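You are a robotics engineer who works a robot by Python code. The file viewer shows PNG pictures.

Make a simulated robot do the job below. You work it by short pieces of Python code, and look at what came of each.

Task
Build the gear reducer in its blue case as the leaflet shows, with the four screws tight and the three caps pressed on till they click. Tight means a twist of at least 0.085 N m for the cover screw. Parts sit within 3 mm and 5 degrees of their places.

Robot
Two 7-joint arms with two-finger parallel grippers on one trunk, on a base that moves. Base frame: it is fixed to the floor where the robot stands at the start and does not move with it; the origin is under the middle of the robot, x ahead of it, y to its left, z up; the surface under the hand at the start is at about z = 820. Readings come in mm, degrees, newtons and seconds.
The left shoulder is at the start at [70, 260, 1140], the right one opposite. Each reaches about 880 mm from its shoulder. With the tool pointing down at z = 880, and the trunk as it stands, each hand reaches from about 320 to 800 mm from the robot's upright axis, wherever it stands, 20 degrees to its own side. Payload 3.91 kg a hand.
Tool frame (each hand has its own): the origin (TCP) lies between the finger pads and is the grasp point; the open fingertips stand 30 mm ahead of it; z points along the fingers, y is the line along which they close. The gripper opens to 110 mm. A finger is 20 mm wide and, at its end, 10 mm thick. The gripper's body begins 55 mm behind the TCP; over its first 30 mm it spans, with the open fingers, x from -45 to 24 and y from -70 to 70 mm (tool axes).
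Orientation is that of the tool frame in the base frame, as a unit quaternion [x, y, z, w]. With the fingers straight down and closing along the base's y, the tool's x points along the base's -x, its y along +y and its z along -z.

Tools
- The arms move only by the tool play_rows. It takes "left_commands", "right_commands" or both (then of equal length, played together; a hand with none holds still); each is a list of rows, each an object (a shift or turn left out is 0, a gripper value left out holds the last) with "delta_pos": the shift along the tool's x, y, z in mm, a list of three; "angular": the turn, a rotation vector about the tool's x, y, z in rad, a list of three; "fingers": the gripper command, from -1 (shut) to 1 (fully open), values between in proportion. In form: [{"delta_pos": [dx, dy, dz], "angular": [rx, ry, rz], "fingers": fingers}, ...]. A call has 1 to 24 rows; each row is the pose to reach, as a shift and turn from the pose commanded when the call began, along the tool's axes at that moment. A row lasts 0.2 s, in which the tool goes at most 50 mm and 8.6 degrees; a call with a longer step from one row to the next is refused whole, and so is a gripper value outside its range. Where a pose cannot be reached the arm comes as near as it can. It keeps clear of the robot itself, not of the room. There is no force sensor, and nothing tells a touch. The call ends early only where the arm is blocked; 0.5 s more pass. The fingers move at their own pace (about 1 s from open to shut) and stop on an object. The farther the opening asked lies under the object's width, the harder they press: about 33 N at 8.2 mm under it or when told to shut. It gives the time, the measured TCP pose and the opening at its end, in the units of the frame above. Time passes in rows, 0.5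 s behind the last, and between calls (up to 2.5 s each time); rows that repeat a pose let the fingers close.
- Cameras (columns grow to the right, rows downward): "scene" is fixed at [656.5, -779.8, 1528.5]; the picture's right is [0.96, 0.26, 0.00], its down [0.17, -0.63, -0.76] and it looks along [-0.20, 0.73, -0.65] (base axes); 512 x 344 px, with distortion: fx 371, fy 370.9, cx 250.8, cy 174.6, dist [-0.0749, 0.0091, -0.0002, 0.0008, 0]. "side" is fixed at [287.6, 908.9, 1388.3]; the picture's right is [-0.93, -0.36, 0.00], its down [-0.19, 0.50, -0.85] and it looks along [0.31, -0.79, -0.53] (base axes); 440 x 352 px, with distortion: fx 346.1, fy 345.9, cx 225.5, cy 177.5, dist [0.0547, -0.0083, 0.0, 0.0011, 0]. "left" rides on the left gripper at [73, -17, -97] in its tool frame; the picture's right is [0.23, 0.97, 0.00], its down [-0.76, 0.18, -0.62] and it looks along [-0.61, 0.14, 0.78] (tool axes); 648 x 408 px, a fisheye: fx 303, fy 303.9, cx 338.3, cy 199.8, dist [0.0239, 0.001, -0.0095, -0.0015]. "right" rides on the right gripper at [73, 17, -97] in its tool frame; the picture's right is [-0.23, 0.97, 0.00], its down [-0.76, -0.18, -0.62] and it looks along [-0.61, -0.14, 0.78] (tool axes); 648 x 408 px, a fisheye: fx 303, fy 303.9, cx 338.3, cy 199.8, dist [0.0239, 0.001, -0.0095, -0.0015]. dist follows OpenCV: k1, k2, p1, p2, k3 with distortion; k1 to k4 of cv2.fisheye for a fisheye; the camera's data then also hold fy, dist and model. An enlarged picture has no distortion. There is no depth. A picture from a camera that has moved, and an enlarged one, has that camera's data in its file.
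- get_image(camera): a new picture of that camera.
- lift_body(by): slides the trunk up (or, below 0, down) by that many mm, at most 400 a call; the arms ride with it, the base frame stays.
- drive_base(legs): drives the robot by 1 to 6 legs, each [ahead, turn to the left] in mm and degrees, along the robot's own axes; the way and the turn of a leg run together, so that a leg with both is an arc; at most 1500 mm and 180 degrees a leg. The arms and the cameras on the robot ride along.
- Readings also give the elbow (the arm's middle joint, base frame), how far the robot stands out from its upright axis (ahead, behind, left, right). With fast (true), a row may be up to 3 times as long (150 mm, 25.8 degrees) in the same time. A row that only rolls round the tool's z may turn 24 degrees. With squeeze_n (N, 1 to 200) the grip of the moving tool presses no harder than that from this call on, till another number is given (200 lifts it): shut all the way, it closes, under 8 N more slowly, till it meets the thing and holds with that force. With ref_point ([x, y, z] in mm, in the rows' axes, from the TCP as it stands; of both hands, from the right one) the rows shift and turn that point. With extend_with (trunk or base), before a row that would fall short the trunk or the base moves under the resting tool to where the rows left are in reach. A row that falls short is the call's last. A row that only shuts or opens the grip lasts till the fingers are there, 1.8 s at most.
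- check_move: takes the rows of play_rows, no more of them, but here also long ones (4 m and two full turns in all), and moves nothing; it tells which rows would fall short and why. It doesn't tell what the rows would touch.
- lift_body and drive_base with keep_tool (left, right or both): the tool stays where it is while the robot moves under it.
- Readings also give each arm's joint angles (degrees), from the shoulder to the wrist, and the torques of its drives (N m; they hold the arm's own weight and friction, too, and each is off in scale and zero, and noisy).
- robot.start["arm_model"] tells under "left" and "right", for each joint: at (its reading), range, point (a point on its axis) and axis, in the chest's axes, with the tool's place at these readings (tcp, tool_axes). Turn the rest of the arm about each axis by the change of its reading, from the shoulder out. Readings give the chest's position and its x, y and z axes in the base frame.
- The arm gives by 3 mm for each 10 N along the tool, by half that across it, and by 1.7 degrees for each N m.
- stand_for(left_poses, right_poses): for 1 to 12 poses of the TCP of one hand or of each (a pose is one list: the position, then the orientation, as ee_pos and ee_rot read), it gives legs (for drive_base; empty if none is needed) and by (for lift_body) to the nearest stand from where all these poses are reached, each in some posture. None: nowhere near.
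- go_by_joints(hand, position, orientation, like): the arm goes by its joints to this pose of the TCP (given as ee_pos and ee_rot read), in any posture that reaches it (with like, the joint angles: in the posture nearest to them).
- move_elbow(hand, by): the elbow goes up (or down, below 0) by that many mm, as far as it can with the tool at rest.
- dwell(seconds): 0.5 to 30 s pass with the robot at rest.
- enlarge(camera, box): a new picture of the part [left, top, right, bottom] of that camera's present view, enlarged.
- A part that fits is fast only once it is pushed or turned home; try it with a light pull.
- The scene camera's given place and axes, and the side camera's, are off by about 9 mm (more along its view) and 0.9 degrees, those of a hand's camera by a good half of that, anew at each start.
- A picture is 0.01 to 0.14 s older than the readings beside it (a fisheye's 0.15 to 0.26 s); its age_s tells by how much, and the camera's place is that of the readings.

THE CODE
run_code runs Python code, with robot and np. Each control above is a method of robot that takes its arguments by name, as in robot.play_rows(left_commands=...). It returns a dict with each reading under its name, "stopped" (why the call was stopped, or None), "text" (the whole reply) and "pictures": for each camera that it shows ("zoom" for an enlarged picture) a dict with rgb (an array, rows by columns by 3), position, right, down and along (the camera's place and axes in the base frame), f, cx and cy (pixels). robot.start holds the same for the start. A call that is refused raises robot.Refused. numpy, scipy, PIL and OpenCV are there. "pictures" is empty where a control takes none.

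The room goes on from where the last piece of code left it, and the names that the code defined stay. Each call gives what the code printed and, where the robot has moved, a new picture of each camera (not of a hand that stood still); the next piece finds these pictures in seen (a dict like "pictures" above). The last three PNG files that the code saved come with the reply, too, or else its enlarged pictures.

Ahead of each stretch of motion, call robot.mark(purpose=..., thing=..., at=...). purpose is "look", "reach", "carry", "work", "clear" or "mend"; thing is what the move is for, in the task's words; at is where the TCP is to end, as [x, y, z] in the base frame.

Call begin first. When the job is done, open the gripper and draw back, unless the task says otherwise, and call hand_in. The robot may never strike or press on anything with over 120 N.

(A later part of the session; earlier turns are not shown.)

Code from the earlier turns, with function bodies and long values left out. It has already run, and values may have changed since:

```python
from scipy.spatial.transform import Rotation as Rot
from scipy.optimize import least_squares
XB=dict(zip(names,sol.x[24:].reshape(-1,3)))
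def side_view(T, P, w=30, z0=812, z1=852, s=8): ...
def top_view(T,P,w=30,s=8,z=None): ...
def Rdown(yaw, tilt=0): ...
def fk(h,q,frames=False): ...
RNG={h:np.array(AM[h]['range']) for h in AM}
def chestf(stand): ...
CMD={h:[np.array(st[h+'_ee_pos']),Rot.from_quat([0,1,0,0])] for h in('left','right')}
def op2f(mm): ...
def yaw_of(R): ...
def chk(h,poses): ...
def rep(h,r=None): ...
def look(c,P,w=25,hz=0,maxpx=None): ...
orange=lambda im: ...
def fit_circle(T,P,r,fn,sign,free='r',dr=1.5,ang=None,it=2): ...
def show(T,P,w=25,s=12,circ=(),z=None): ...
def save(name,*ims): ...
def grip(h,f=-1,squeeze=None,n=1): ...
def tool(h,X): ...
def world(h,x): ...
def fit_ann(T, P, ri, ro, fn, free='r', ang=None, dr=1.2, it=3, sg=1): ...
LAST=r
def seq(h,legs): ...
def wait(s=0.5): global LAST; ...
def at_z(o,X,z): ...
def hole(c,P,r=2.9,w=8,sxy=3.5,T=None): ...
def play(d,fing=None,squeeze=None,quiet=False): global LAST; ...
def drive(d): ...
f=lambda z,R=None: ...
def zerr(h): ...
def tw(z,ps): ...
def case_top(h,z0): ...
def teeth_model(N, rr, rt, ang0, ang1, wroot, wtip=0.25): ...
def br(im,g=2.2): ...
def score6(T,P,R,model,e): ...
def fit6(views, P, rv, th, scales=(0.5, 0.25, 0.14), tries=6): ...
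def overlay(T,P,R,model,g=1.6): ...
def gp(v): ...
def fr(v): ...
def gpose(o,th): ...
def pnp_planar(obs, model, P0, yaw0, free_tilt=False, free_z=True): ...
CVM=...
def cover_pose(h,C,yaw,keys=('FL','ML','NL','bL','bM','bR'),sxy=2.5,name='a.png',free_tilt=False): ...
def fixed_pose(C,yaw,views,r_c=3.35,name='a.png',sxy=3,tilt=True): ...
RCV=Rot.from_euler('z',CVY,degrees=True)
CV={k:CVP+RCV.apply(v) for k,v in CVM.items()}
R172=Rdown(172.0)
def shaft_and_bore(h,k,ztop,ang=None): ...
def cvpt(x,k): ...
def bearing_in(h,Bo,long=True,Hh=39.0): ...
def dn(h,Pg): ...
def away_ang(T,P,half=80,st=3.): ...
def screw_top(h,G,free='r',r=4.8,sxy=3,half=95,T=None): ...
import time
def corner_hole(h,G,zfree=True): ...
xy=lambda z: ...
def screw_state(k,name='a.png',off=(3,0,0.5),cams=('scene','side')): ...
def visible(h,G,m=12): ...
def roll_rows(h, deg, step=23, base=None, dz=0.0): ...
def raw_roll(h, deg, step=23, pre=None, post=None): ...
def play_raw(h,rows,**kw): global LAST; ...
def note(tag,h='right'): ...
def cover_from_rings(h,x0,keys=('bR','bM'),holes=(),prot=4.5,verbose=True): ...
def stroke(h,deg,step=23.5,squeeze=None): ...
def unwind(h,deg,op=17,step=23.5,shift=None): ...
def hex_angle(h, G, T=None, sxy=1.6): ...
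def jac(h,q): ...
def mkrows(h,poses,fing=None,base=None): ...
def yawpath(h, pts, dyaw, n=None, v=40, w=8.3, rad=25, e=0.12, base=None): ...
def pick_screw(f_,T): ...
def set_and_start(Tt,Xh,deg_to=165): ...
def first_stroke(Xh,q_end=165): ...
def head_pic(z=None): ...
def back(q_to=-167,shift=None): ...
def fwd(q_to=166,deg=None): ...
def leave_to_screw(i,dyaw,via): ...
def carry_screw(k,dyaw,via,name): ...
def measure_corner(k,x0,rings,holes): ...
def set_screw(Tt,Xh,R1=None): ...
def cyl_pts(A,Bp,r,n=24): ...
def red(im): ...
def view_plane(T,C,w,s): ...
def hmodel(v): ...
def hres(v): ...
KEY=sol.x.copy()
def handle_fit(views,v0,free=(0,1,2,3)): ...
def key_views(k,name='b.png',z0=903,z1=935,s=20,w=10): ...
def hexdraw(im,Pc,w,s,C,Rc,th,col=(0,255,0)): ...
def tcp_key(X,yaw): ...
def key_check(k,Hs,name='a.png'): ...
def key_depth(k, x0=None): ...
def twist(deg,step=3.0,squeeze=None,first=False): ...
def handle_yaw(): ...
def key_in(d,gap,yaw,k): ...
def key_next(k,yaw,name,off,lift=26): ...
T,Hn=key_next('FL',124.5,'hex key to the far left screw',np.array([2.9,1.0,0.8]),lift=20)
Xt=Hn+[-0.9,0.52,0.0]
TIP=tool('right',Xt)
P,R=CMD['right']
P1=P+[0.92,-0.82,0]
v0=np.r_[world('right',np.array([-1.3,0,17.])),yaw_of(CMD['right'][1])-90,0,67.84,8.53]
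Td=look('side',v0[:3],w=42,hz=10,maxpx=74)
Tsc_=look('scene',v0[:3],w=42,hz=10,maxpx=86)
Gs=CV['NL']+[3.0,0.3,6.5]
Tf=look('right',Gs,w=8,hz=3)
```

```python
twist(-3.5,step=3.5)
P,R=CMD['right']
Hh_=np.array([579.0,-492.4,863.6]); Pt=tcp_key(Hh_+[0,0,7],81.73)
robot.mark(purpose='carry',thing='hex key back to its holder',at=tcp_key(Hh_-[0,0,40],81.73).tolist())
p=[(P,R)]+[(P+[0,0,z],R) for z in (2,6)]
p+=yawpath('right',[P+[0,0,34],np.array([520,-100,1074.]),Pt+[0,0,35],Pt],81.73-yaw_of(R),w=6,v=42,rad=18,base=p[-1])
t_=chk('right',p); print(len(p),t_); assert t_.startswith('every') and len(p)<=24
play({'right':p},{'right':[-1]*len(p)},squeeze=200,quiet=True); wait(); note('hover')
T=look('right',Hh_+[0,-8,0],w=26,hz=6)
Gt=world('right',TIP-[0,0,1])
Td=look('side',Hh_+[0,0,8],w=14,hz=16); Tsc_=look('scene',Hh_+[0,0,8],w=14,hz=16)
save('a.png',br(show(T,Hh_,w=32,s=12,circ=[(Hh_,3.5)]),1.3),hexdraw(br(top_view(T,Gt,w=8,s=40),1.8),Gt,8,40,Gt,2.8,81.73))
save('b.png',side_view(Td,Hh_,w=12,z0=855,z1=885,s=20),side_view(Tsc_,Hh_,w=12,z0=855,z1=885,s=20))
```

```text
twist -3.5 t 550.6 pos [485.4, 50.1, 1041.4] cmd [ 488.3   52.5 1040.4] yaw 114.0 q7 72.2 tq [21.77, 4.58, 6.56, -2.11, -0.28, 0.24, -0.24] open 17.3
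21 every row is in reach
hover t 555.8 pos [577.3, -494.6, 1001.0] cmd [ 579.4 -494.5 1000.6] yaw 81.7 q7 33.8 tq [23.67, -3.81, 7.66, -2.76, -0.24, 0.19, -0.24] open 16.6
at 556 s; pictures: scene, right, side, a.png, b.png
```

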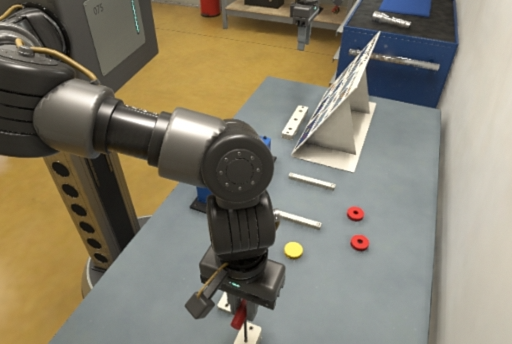

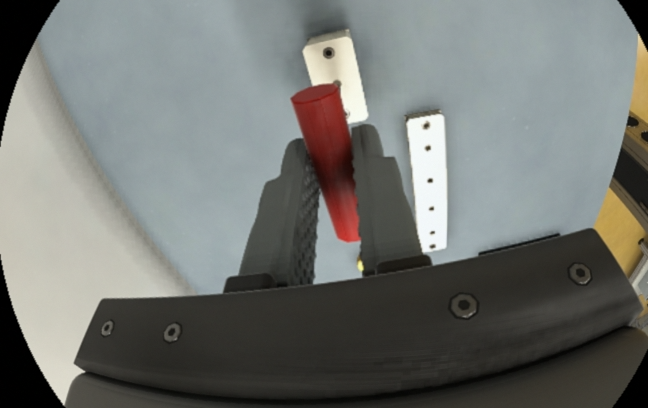

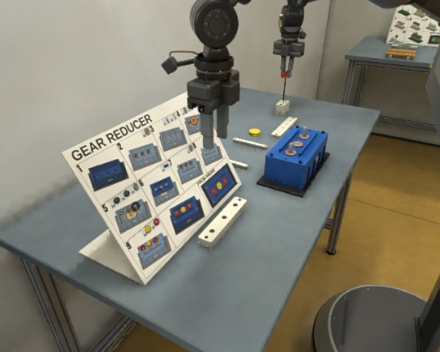

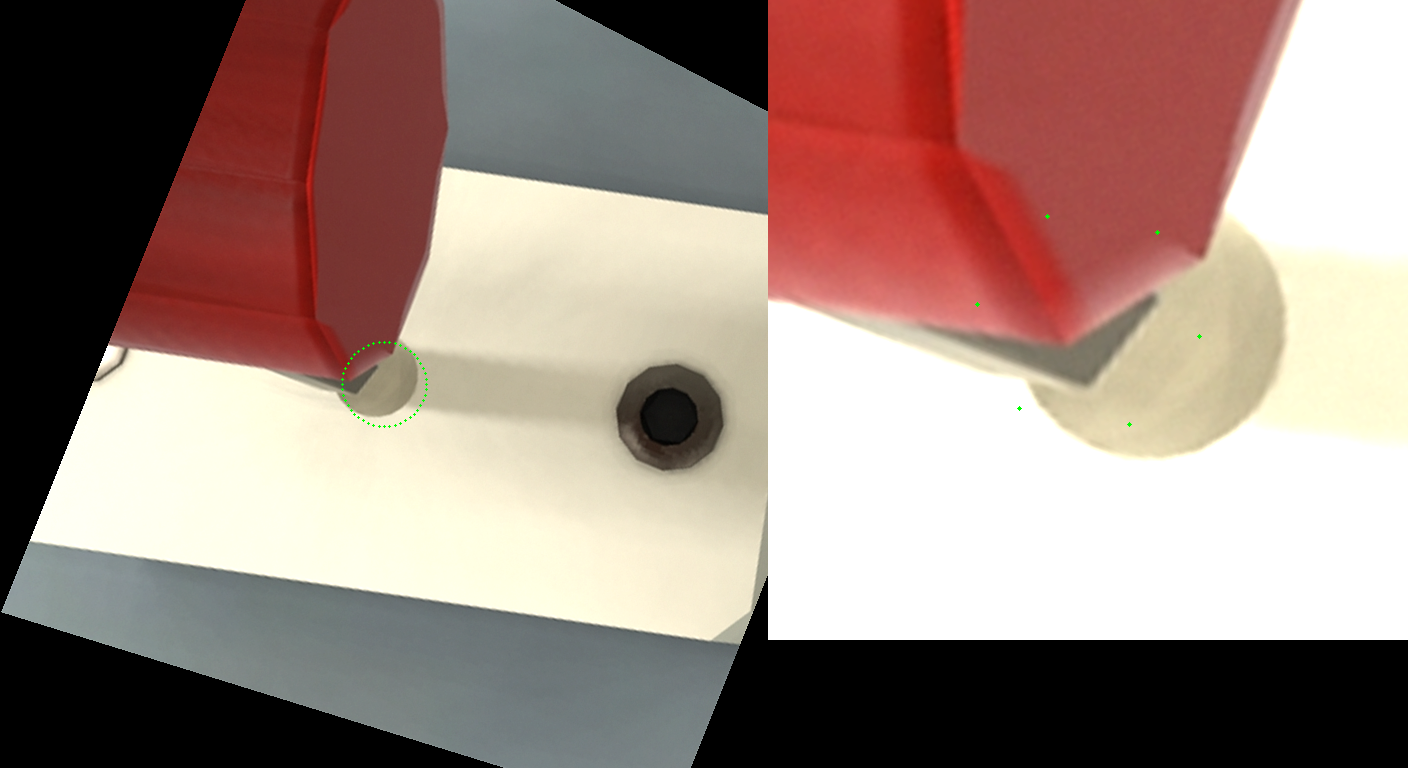

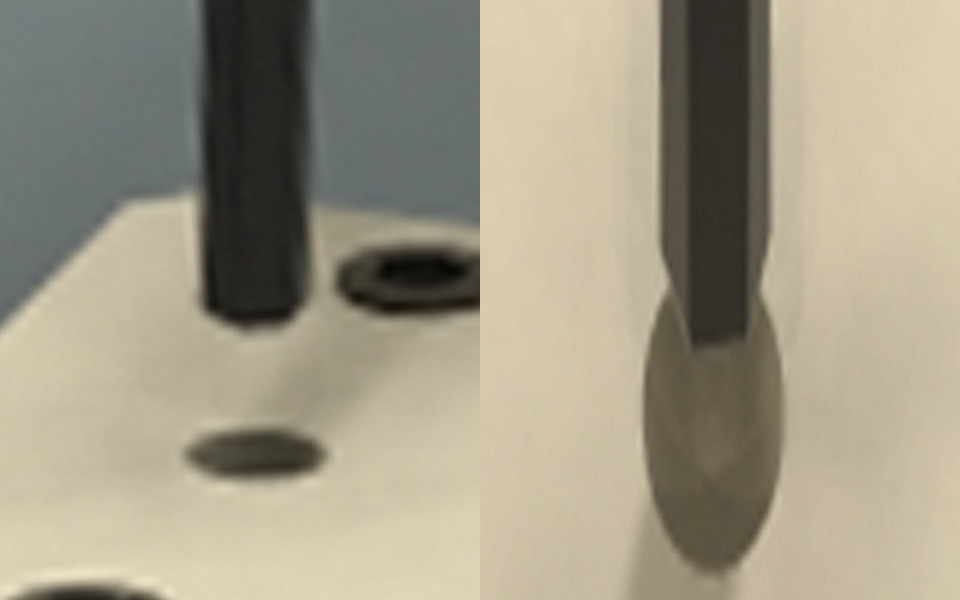

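```python
P,R=CMD['right']; P1=P+[0,-0.45,0]
robot.mark(purpose='carry',thing='hex key back into its holder',at=[float(P1[0]),float(P1[1]),952.6])
z=lambda v_: np.array([P1[0],P1[1],v_])
play({'right':seq('right',[(z(996),5),(z(990),3),(z(958),8),(z(952.6),3)])},quiet=True); note('down')
q172=Rdown(172).as_quat().tolist()
poses=[list(p_)+q172 for p_ in [(771,-184,854),(771,-184,900),(756,-93,854),(756,-93,900),(437,21,942),(437,21,990),(421,-97,942),(421,-97,990)]]
r=robot.stand_for(right_poses=poses); print(r['text'])
Td=look('side',KEY[:3]-[0,0,35],w=45,hz=50,maxpx=74)
save('a.png',side_view(Td,np.array([579.,-491.8,900]),w=40,z0=840,z1=980,s=5))
```

```text
down t 557.9 pos [579.1, -494.7, 953.2] cmd [ 579.4 -494.9  952.6] yaw 81.7 q7 33.1 tq [22.32, -1.46, 7.17, -2.24, -0.06, 0.0, -0.21] open 16.6
legs: [[0.0, -45.0], [212.1, 0.0], [0.0, 60.0]]
by: -100.0
at 558 s; pictures: scene, right, side, a.png
```

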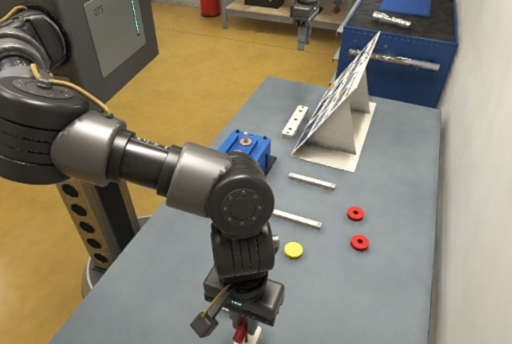

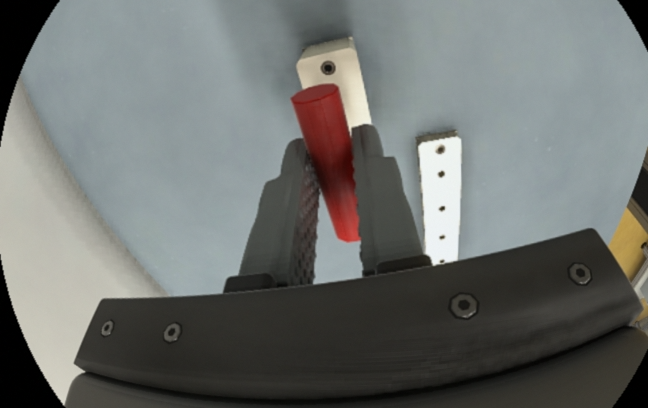

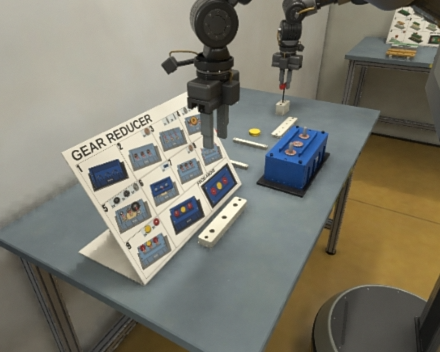

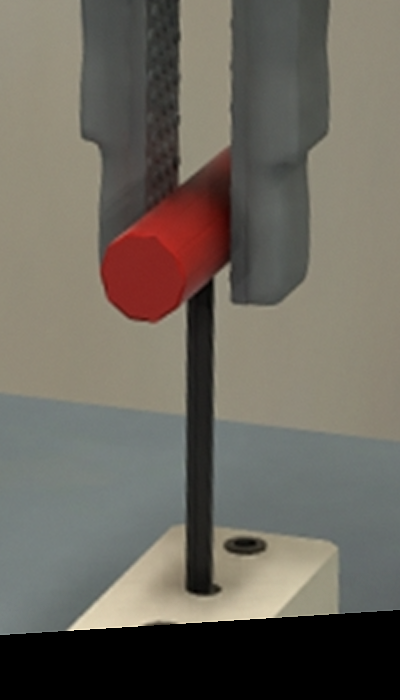

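```python
P,R=CMD['right']; Py=np.array([XB['ycap'][0]+1.0,XB['ycap'][1]+0.3,890.])
p=[(P,R),(P+[0,0,10],R),(P+[0,0,28],R)]
p+=yawpath('right',[P+[0,0,52],np.array([612,-330,985.]),Py+[0,0,35],Py],172-yaw_of(R),w=8.3,v=42,rad=20,base=p[-1])
t_=chk('right',p); print(len(p),t_); assert t_.startswith('every')
robot.mark(purpose='reach',thing='yellow cap',at=Py.tolist())
play({'right':p},{'right':[op2f(36)]*6+[op2f(56)]*(len(p)-6)},quiet=True); wait(); rep('right')
G=XB['ycap']+[1,0.3,0]; T=look('right',G,w=26,hz=8)
Td=look('side',XB['ycap']-[0,0,5],w=26,hz=10,maxpx=74); Tk=look('side',KEY[:3]-[0,0,35],w=45,hz=50,maxpx=74)
save('a.png',show(T,G,w=30,s=12,circ=[(G,21)]),side_view(Td,XB['ycap'],w=26,z0=805,z1=845,s=12),side_view(Tk,np.array([579.,-491.8,900]),w=40,z0=840,z1=980,s=5))
```

```text
15 every row is in reach
right t 562.4 pos [ 622.4 -244.4  889.3] err [-2.2  0.2 -0.7] rot err [-0.02 -0.23  0.2 ] open 55.6 q [94.9, 18.1, -126.8, 69.1, -57.9, 16.2, -28.0] chest [-1.6, 0.9, 1251.3]
at 562 s; pictures: scene, right, side, a.png
```

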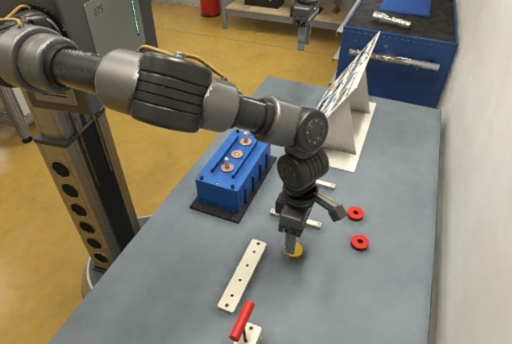

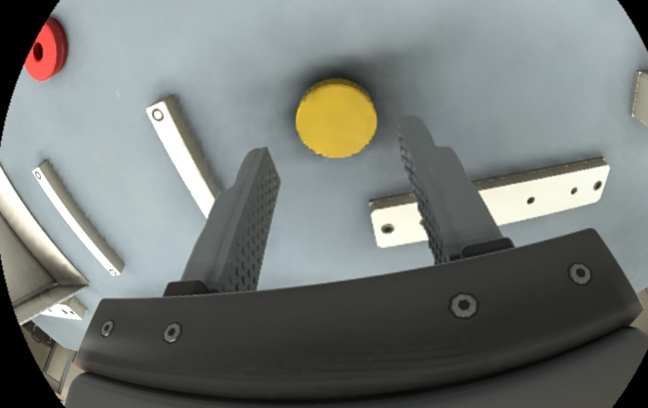

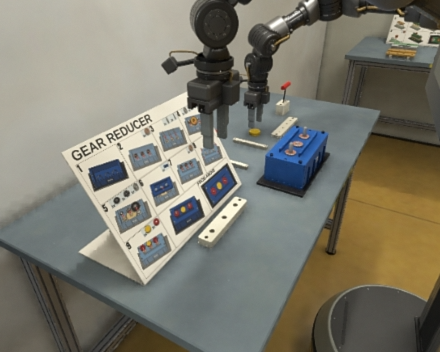

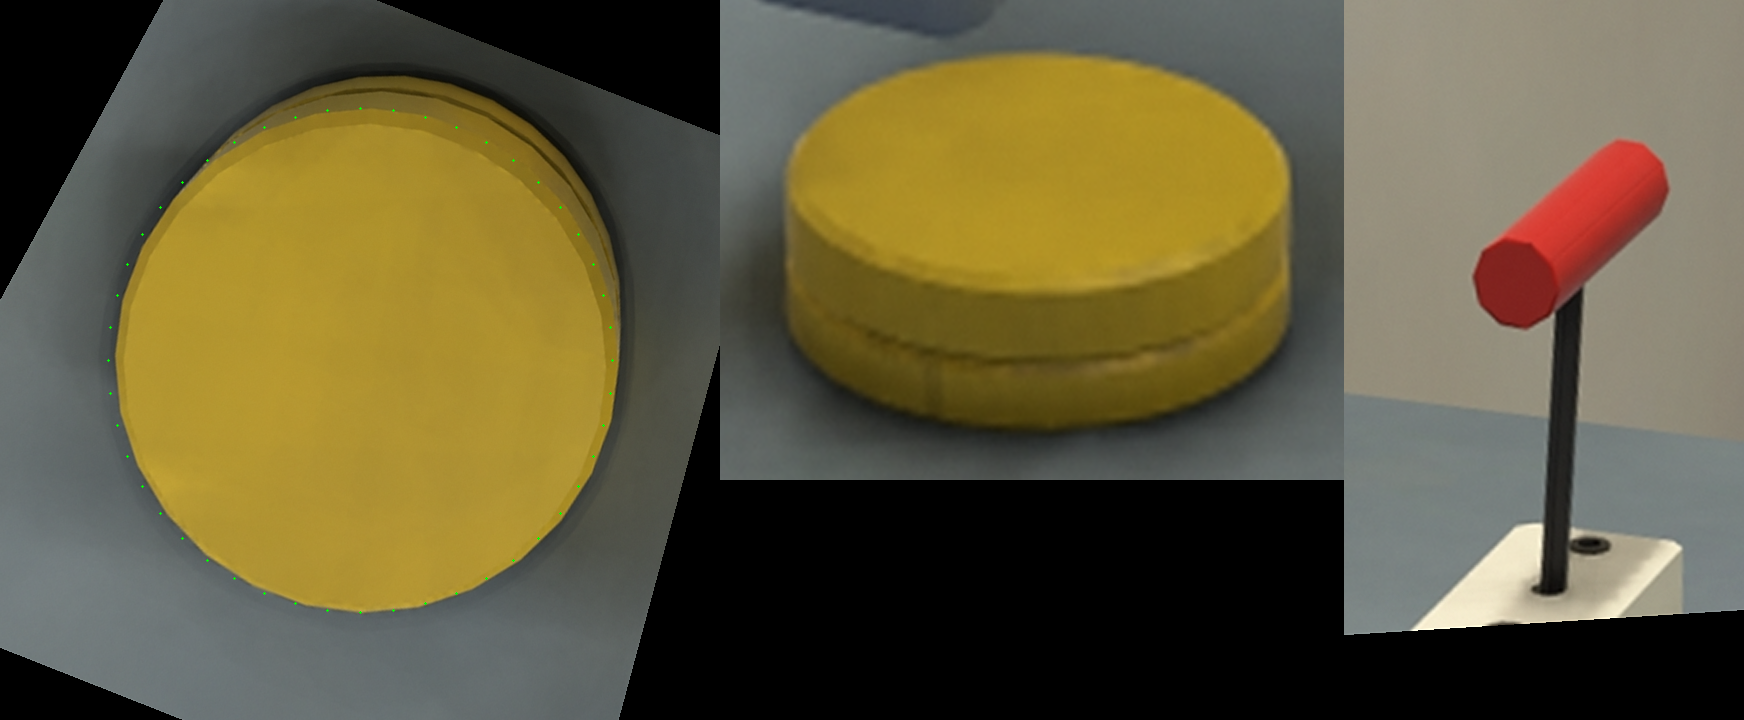

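```python
def yel(im):
    im=np.asarray(im,float); return (0.5*(im[...,0]+im[...,1])-im[...,2])/(im.sum(-1)+30)*300
def redn(im):
    im=np.asarray(im,float); return (im[...,0]-0.5*(im[...,1]+im[...,2]))/(im.sum(-1)+30)*300
def cap_fit(h,G,fn,half=85,T=None,ang=None):
    if T is None: T=look(h,G,w=26,hz=6)
    ang=away_ang(T,G,half,2.) if ang is None else ang
    f_=fit_circle(T,G,20.9,fn,-1,free='r',dr=3.0,ang=ang); f_=fit_circle(T,np.array(f_[0]),f_[1],fn,-1,free='r',dr=1.0,ang=ang)
    return f_,T
G=XB['ycap']+[0.6,0.0,0]; G[2]=830.7
f_,T=cap_fit('right',G,yel); print(f_)
o=T[0]['position']; zt=830.7+(o[2]-830.7)*(1-20.9/f_[1]); print(zt)
Xc=at_z(o,np.array(f_[0]),0.5*(zt+830.7)); print(Xc)
Pg=Xc+[0,0,1.0+22.5]
assert abs(zt-830.7)<1.5
robot.mark(purpose='reach',thing='yellow cap',at=Pg.tolist())
play({'right':dn('right',Pg)},quiet=True)
grip('right',-1); wait()
G=world('right',np.array([0,0,23.5])); T=look('right',G,w=26,hz=6)
a0=np.degrees(np.arctan2(*(G-T[0]['position'])[1::-1]))
fh,T=cap_fit('right',G,yel,T=T,half=40); print(fh,tool('right',np.array(fh[0])))
save('a.png',show(T,G,w=30,s=12,circ=[(G,20.9),(G,19.9)]))
```

```text
(array([ 624.54, -245.14,  830.7 ]), np.float64(20.95373125829997), 0.039181044748355376, 86)
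831.0694448841939
[ 624.62 -245.17  830.88]
right t 564.4 pos [ 623.1 -245.6  854.8] err [-1.5 -0.4  0.4] rot err [-0.02 -0.23  0.2 ] open 40.6 q [89.5, 17.5, -124.0, 64.2, -58.3, 13.6, -31.4] chest [-1.7, 0.2, 1251.2]
(array([ 623.94, -245.15,  830.88]), np.float64(20.95432262042267), 0.031492371991664214, 41) [-0.67  0.08 23.5 ]
at 565 s; pictures: scene, right, side, a.png
```

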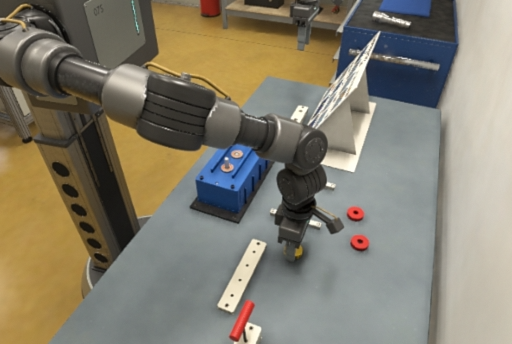

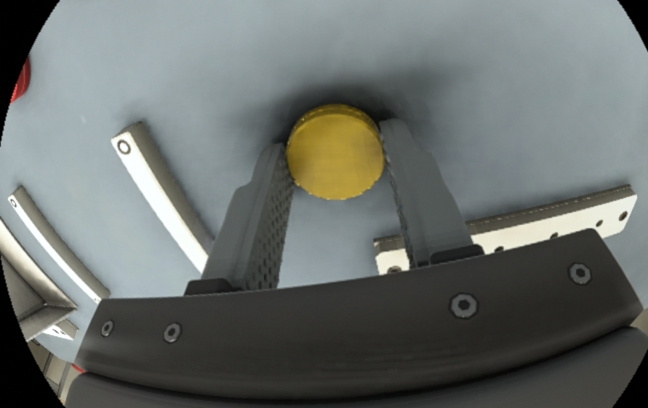

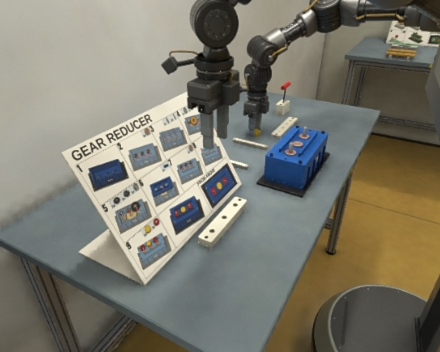

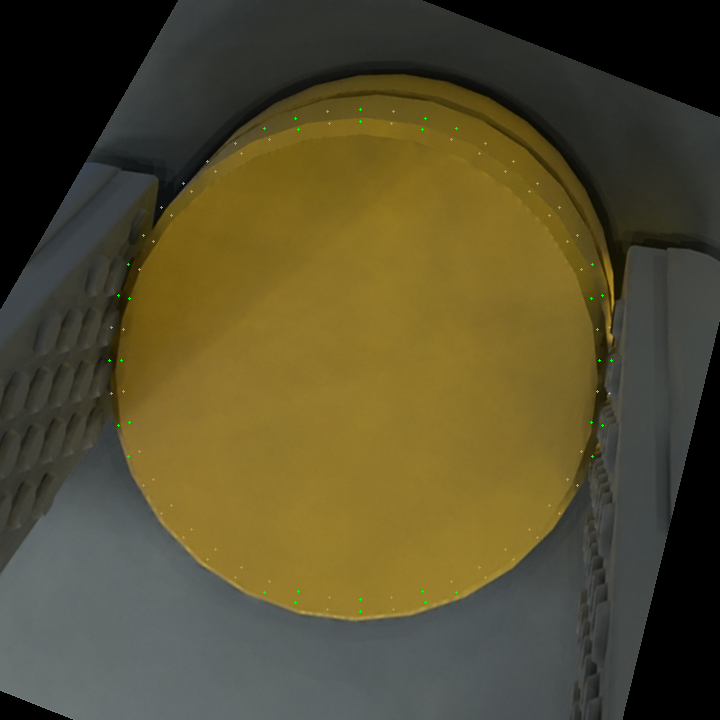

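```python
HC=np.array([-0.5,0.05,34.3])
P,R=CMD['right']; Pt=CV['bM']+[3.3,0.8,0]; Pt[2]=954.5
p=[(P+[0,0,3],R)]+yawpath('right',[P+[0,0,70],np.array([520,-125,990.]),Pt+[0,0,38],Pt],0.001,v=40,rad=25,base=(P+[0,0,3],R))
t_=chk('right',p); print(len(p),t_); assert t_.startswith('every')
robot.mark(purpose='carry',thing='yellow cap to the middle bearing',at=Pt.tolist())
play({'right':p},quiet=True); wait(); rep('right')
def cover_here(x0,rings,holes,h='right'):
    obs=[];mod=[]
    for kk in holes:
        G2=cvpt(x0,kk); g,T2=hole(h,G2,r=3.82,w=10,sxy=3.5)[:2]; print(kk,g); obs.append((T2[0]['position'],np.array(g[0]))); mod.append(CVM[kk])
    for kk in rings:
        G2=cvpt(x0,kk)+[0,0,4.5]; T2=look(h,G2,w=20)
        g=fit_ann(T2,G2,9.04,12.88,orange,free='r',dr=2.5); g=fit_ann(T2,np.array(g[0]),9.04,12.88,orange,free='r')
        print(kk,g); obs.append((T2[0]['position'],np.array(g[0]))); mod.append(np.array(CVM[kk])+[0,0.2,4.5])
    x,e=pnp_planar(obs,np.array(mod,float),x0[:3],x0[3]); print(np.round(x,2),np.round(e,2)); return x
xk=cover_here(np.array([430.7,-47.3,908.4,-8.4]),('bL','bR'),('ML','MR'))
G=world('right',np.array([0,0,23.5])); fh,T=cap_fit('right',G,yel,half=40); print(tool('right',np.array(fh[0])),fh[1])
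Gb=cvpt(xk,'bM')+RCV.apply([0,0.2,4.5]); print(Gb,CMD['right'][0])
T=look('right',Gb,w=26,hz=6)
def cap_views(k,name='b.png',z0=895,z1=940,s=11):
    save(name,*[br(side_view(look(c,CV[k]+[0,0,10],w=30,hz=18,maxpx=86 if c=='scene' else 74),CV[k],w=34,z0=z0,z1=z1,s=s),1.3) for c in ('scene','side')])
save('a.png',show(T,Gb,w=30,s=12,circ=[(Gb,16),(Gb,12.88)])); cap_views('bM')
```

```text
14 every row is in reach
right t 568.7 pos [429.  -37.3 954.1] err [-3.4  0.  -0.4] rot err [-0.02 -0.23  0.2 ] open 40.6 q [100.0, 3.8, -110.2, 109.7, -68.4, 2.8, 22.5] chest [-1.8, 0.3, 1250.7]
ML (array([447.11,  58.33, 908.4 ]), np.float64(3.84775696134505), 0.0028587139515874327, 120)
MR (array([ 415.98, -153.58,  908.4 ]), np.float64(3.8260153491406896), 0.0016734739438075685, 99)
bL (array([441.48,  20.99, 912.9 ]), np.float64(10.922), np.float64(1.912), 0.024, 191)
bR (array([424.47, -96.46, 912.9 ]), np.float64(10.88), np.float64(1.91), 0.021, 189)
[431.17 -47.48 907.63  -8.33] [ 0.06 -0.04 -0.05 -0.07 -0.1   0.02  0.09  0.09]
[-0.58 -0.07 23.5 ] 21.094756201277548
[432.61 -37.64 912.13] [432.36 -37.31 954.5 ]
at 569 s; pictures: scene, right, side, a.png, b.png
```

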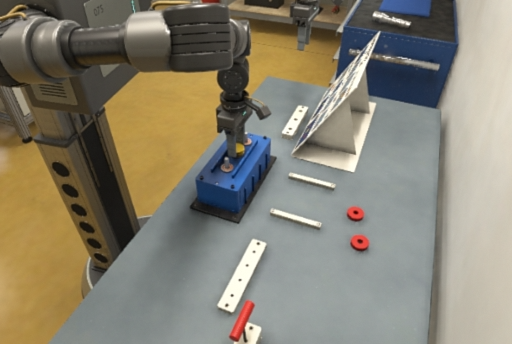

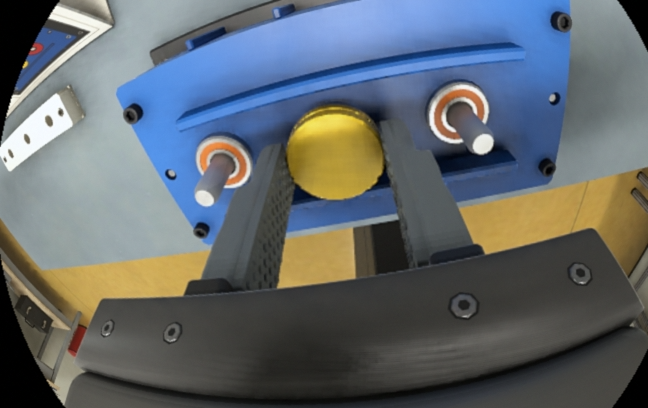

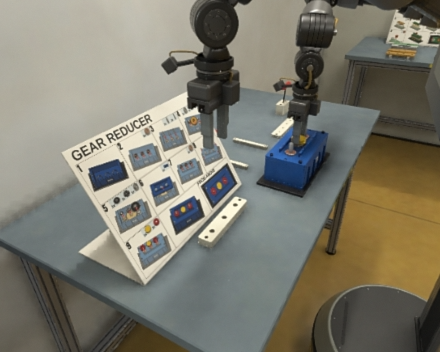

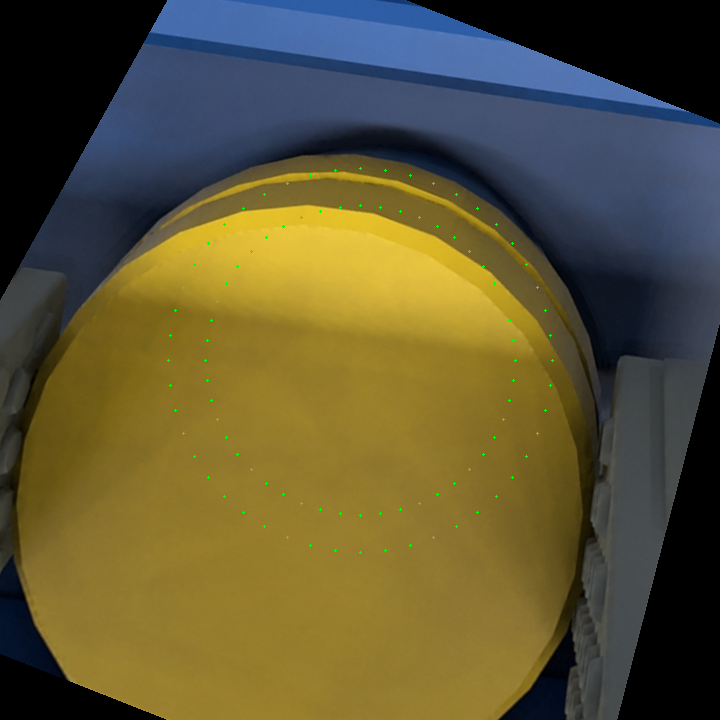

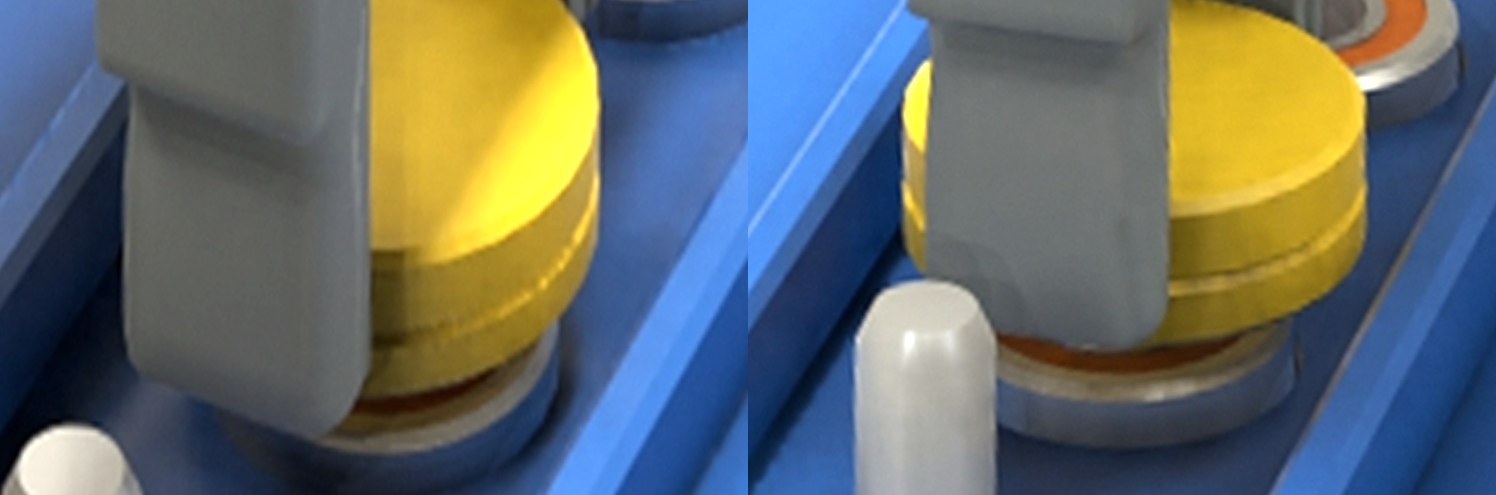

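```python
P,R=CMD['right']; P1=P+[1.25,-0.3,0]
z=lambda v_: np.array([P1[0],P1[1],v_])
robot.mark(purpose='work',thing='press the yellow cap on',at=z(939).tolist())
play({'right':seq('right',[(z(951),3.5),(z(947.5),3.5),(z(939),2.2)])},quiet=True); wait(); note('down')
def cap_height(fn,xk,rings,holes,zc=23.5):
    x=cover_here(xk,rings,holes)
    G=world('right',np.array([0,0,zc])); fh,T=cap_fit('right',G,fn,half=40); t_=tool('right',np.array(fh[0])); print('cap in hand',t_,fh[1])
    print('TCP over cover',CMD['right'][0][2]-x[2]); return x
xk2=cap_height(yel,xk+[0,0,-2,0],('bL','bR'),('ML','MR')); cap_views('bM')
```

```text
down t 570.9 pos [429.4, -37.0, 943.9] cmd [433.6 -37.6 939. ] yaw 172.0 q7 21.3 tq [18.35, 2.45, 5.41, -1.5, -0.27, -0.42, -0.26] open 40.6
ML (array([447.99,  56.82, 905.63]), np.float64(3.7859457354424295), 0.0023671446046475975, 120)
MR (array([ 417.11, -151.88,  905.63]), np.float64(3.7793948265613055), 0.003264478223406364, 101)
bL (array([442.44,  20.1 , 910.13]), np.float64(10.741), np.float64(1.867), 0.052, 180)
bR (array([425.56, -95.5 , 910.13]), np.float64(10.721), np.float64(1.874), 0.02, 189)
[431.24 -47.11 903.13  -8.39] [ 0.07 -0.1  -0.04 -0.12 -0.11  0.07  0.08  0.14]
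cap in hand [-1.13 -0.04 23.5 ] 20.717073514638713
TCP over cover 35.87047310547928
at 571 s; pictures: scene, right, side, b.png
```

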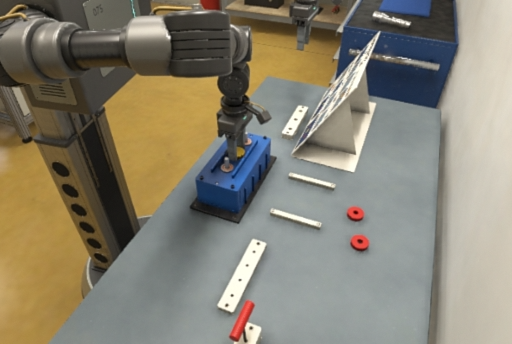

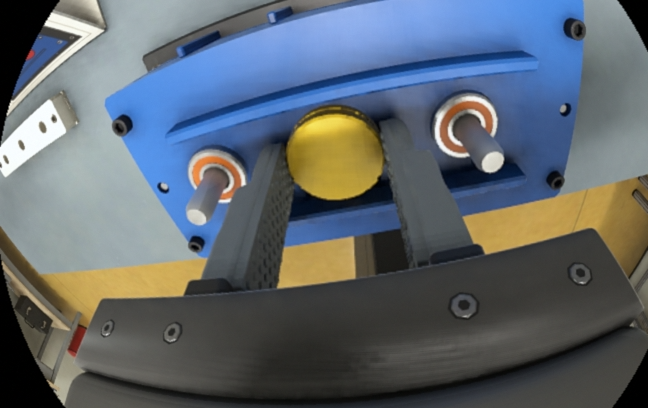

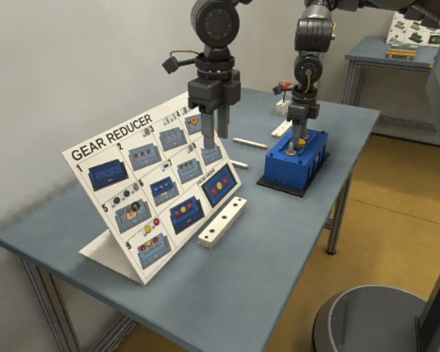

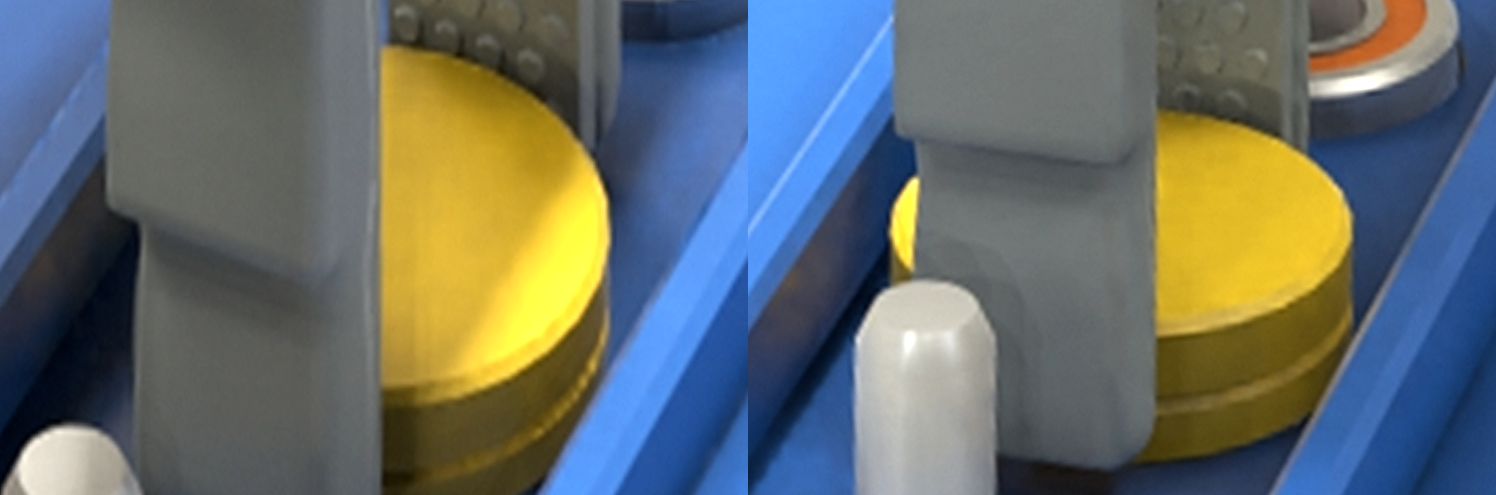

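```python
play({'right':seq('right',[(z(931),2.0)])},quiet=True); wait(); note('press')
J=jac('right',LAST['right_joint angles'])
def force(t0,h='right'):
    J=jac(h,LAST[h+'_joint angles']); return np.linalg.lstsq(J[:3].T,np.array(LAST[h+'_joint torques'])-np.array(t0),rcond=None)[0]
TQ0=[22.0,2.6,7.7,-1.5,-0.24,0.22,-0.24]; print(force(TQ0))
xk3=cap_height(yel,xk2+[0,0,-6.5,0],('bL','bR'),('ML','MR')); cap_views('bM')
```

```text
press t 572.5 pos [429.3, -37.1, 943.8] cmd [433.6 -37.6 931. ] yaw 172.0 q7 21.1 tq [10.99, 0.75, 1.4, -0.99, 0.33, -0.57, -0.27] open 40.6
[  0.68   3.12 -30.77]
ML (array([447.7 ,  57.57, 896.63]), np.float64(3.8110801592902304), 0.0044062179069943586, 120)
MR (array([ 415.99, -153.06,  896.63]), np.float64(3.835469977327087), 0.00269242763122568, 103)
bL (array([442.05,  20.76, 901.13]), np.float64(10.825), np.float64(1.888), 0.051, 179)
bR (array([424.7 , -95.9 , 901.13]), np.float64(10.864), np.float64(1.901), 0.021, 189)
[431.15 -47.34 895.27  -8.54] [ 0.03 -0.22 -0.07 -0.25 -0.07  0.16  0.11  0.3 ]
cap in hand [-1.23 -0.02 23.5 ] 20.769234223021723
TCP over cover 35.73339005134392
at 573 s; pictures: scene, side, b.png
```

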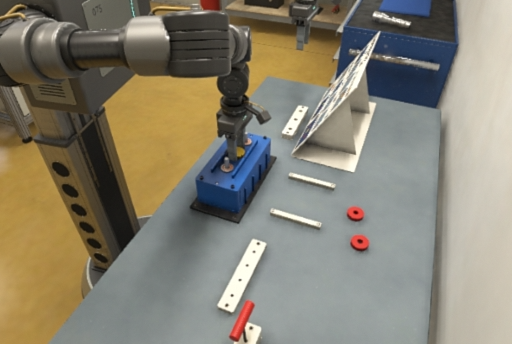

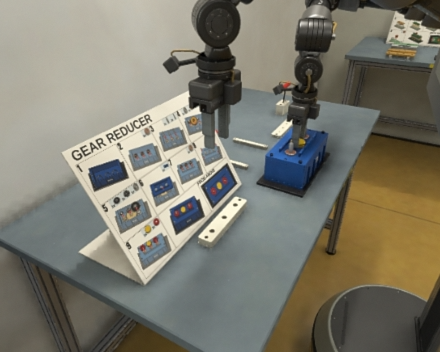

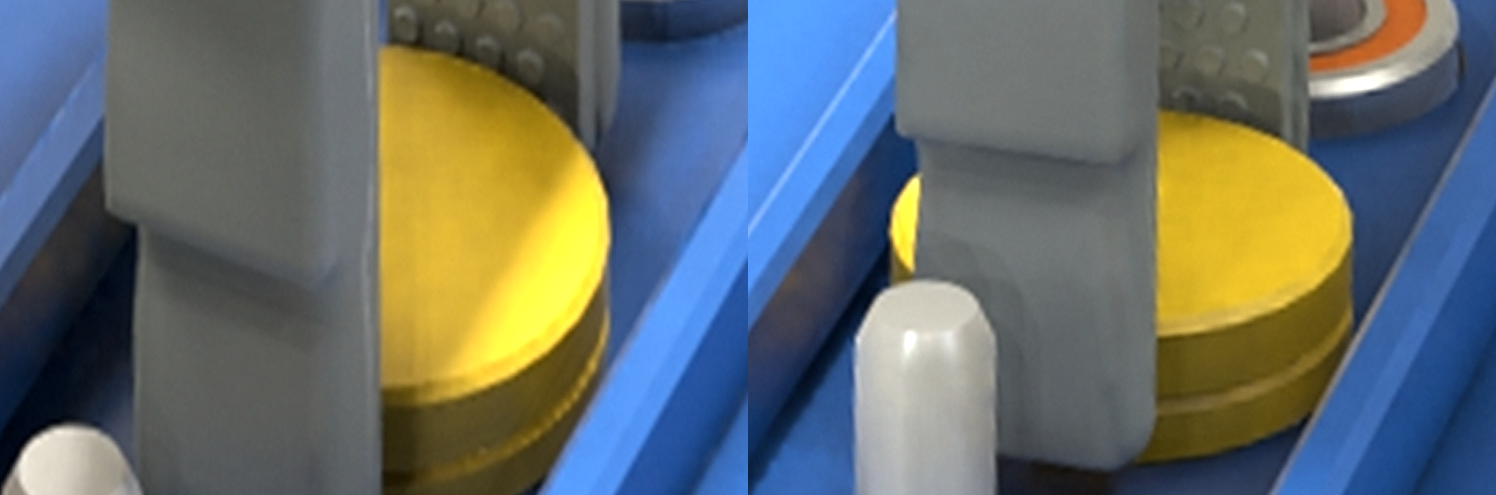

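```python
robot.mark(purpose='work',thing='check the yellow cap with a light pull',at=z(946.5).tolist())
play({'right':seq('right',[(z(943),4.0),(z(946.5),1.8)])},quiet=True); wait(); note('pull'); print(force(TQ0))
xk4=cap_height(yel,xk+[0,0,2,0],('bL','bR'),('ML','MR')); cap_views('bM')
```

```text
pull t 574.3 pos [429.5, -37.1, 943.8] cmd [433.6 -37.6 946.5] yaw 172.0 q7 21.6 tq [26.48, 2.38, 9.91, -1.96, -0.62, -0.28, -0.22] open 40.6
[ 0.96  0.15 10.63]
ML (array([446.79,  60.09, 909.63]), np.float64(3.885372466445386), 0.003561473299789286, 120)
MR (array([ 414.4 , -154.93,  909.63]), np.float64(3.9076613938417446), 0.0008408363034348998, 100)
bL (array([440.97,  22.56, 914.13]), np.float64(11.038), np.float64(1.912), 0.057, 179)
bR (array([423.2 , -96.62, 914.13]), np.float64(11.086), np.float64(1.937), 0.02, 189)
[431.19 -47.34 910.75  -8.55] [ 0.03 -0.21 -0.05 -0.24 -0.07  0.16  0.09  0.29]
cap in hand [-1.16  0.01 23.5 ] 20.77877314392849
TCP over cover 35.748341423084184
at 574 s; pictures: scene, left, side, b.png
```

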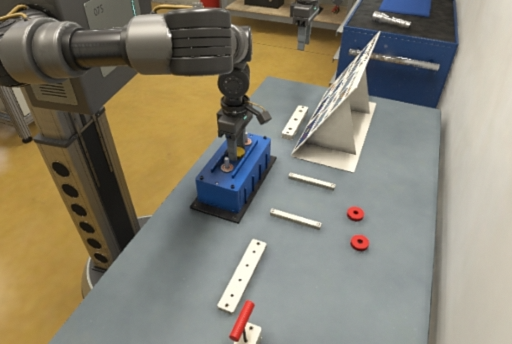

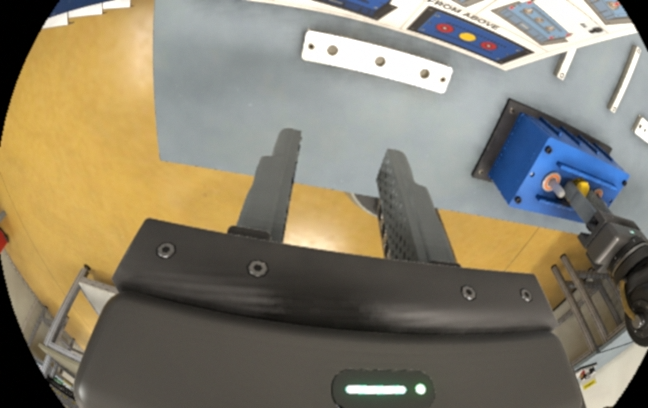

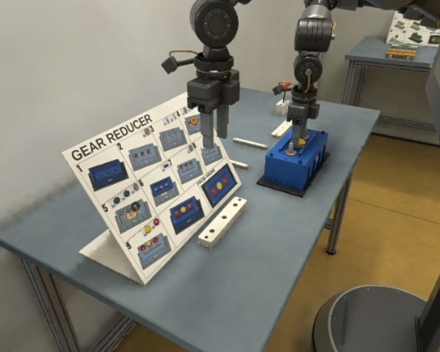

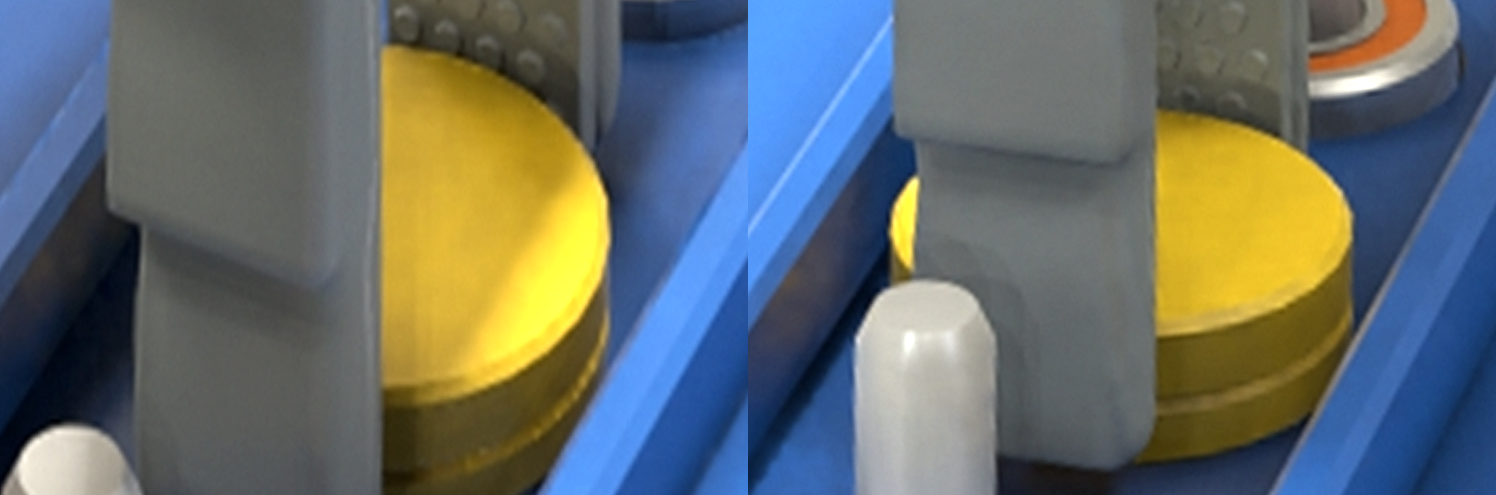

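```python
RG=RNG['right'] if isinstance(RNG,dict) else RNG
def scan(h,P,R,stand,q0):
    o,Rc=chestf(stand); Pc_=Rc.T@(np.array(P,float)-o); Rc2=Rc.T@R.as_matrix(); best=None
    for q3 in (-100,-110,-118,-126,-134,-141):
        def rs(u):
            q=np.r_[u[:2],q3,u[2:]]; p_,r_=fk(h,q)[:2]
            return np.r_[(np.array(p_)-Pc_),Rot.from_matrix(np.array(r_)@Rc2.T).as_rotvec()*200]
        s=least_squares(rs,np.r_[q0[:2],q0[3:]],max_nfev=30)
        if np.abs(s.fun).max()<0.5:
            q=np.r_[s.x[:2],q3,s.x[2:]]; m=np.minimum(q-RG[:,0],RG[:,1]-q).min()
            if best is None or m>best[0]: best=(round(m),np.round(q).astype(int).tolist())
    return best
q0=np.array([95,10,-120,70,-62,12,0.])
t0=time.time()
for st in [(90,0,0,1250),(110,0,0,1250),(70,0,0,1200),(90,0,0,1200)]:
    print(st)
    for k,P_ in {'rc1':(771,-184,854),'rc2':(756,-93,854),'rc2h':(756,-93,900),'bR':(421,-97,942),'bRh':(421,-97,990),'bL':(437,21,942),'bLh':(437,21,990)}.items():
        print('  ',k,scan('right',P_,R172,st,q0))
print(time.time()-t0)
```

```text
(90, 0, 0, 1250)
   rc1 (13, [84, -3, -134, 27, -60, 34, -40])
   rc2 (6, [85, -11, -141, 31, -54, 38, -25])
   rc2h (13, [87, -10, -126, 27, -69, 30, -38])
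   bR (9, [115, -3, -134, 135, -40, -9, 41])
   bRh (7, [120, 1, -126, 137, -45, -2, 43])
   bL (14, [100, -9, -110, 116, -67, 0, 40])
   bLh (14, [110, -9, -110, 119, -61, 7, 43])
(110, 0, 0, 1250)
   rc1 (21, [86, 4, -126, 43, -61, 23, -36])
   rc2 (17, [85, -6, -126, 40, -62, 23, -29])
   rc2h (19, [92, -4, -126, 48, -63, 25, -25])
   bR (6, [115, -6, -134, 138, -39, -12, 45])
   bRh (4, [131, -11, -141, 140, -22, -6, 45])
   bL (13, [100, -10, -110, 119, -66, -1, 45])
   bLh (13, [111, -10, -110, 122, -59, 6, 48])
(70, 0, 0, 1200)
   rc1 None
   rc2 None
   rc2h None
   bR (10, [107, 10, -110, 134, -66, 1, 40])
   bRh (9, [123, 8, -118, 135, -51, 8, 40])
   bL (16, [109, -7, -110, 115, -62, 8, 39])
   bLh (16, [119, -7, -110, 117, -57, 15, 41])
(90, 0, 0, 1200)
   rc1 (17, [89, 1, -126, 34, -67, 29, -42])
   rc2 (13, [88, -10, -126, 29, -69, 30, -37])
   rc2h (15, [94, -7, -126, 38, -69, 31, -32])
   bR (7, [126, -3, -134, 137, -34, -2, 43])
   bRh (5, [141, -8, -141, 139, -19, 5, 42])
   bL (14, [110, -9, -110, 119, -60, 7, 44])
   bLh (15, [120, -8, -110, 120, -54, 14, 45])
2.622603416442871
at 574 s; pictures: none, as the robot has not moved
```

```python
P,R=CMD['right']; P1=np.array([P[0],P[1],943.5])
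Pr=np.array([XB['rcap2'][0]-100+2,XB['rcap2'][1]+0.5,890.])
p=[(P1,R),(P1,R),(P1+[0,0,8],R)]
p+=yawpath('right',[P1+[0,0,38],np.array([560,-70,975.]),Pr+[-8,0,22],Pr],0.001,v=42,rad=20,base=p[-1])
t_=chk('right',p); print(len(p),t_); assert t_.startswith('every')
print(np.round([q[0] for q in p]))
robot.mark(purpose='reach',thing='red cap',at=[float(Pr[0]+100),float(Pr[1]),890.])
play({'right':p},{'right':[-1]+[op2f(52)]*6+[op2f(56)]*(len(p)-7)},quiet=True)
drive(100); wait(); rep('right'); rep('left')
G=XB['rcap2']+[1.5,0.3,0]; G[2]=830.5
f_,T=cap_fit('right',G,redn); print(f_)
save('a.png',show(T,np.array(f_[0]),w=30,s=12,circ=[(np.array(f_[0]),f_[1])]))
cap_views('bM')
```

```text
13 every row is in reach
[[434. -38. 944.]
 [434. -38. 944.]
 [434. -38. 952.]
 [434. -38. 964.]
 [448. -41. 980.]
 [484. -51. 979.]
 [523. -60. 977.]
 [561. -70. 972.]
 [594. -79. 951.]
 [626. -87. 929.]
 [648. -92. 910.]
 [656. -93. 895.]
 [658. -93. 890.]]
left by chest [ 636.97  330.4  1100.9 ] read [ 634.9  330.9 1101.9] -> [ 635.63  330.73 1100.  ] turn 0.07
right by chest [755.13 -92.36 890.9 ] read [756.1 -91.9 891.8] -> [755.76 -92.06 890.  ] turn 0.07
[97.4, -2.7, -0.2] None
right t 580.0 pos [757.4 -91.9 889.7] err [ 1.6  0.2 -0.3] rot err [-0.13 -0.22  0.13] open 55.7 q [89.7, -6.5, -128.8, 40.8, -62.1, 28.0, -27.7] chest [99.5, 0.6, 1251.0]
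left t 580.0 pos [ 637.3  330.8 1101. ] err [1.7 0.1 1. ] rot err [-0.11  0.01 -0.34] open 41.8 q [123.2, 37.3, -124.3, 98.7, -73.5, 23.6, -41.3] chest [99.5, 0.6, 1251.0]
(array([760.18, -95.13, 830.5 ]), np.float64(22.87102887813314), 0.1987084049664567, 73)
at 580 s; pictures: scene, right, left, side, a.png, b.png
```

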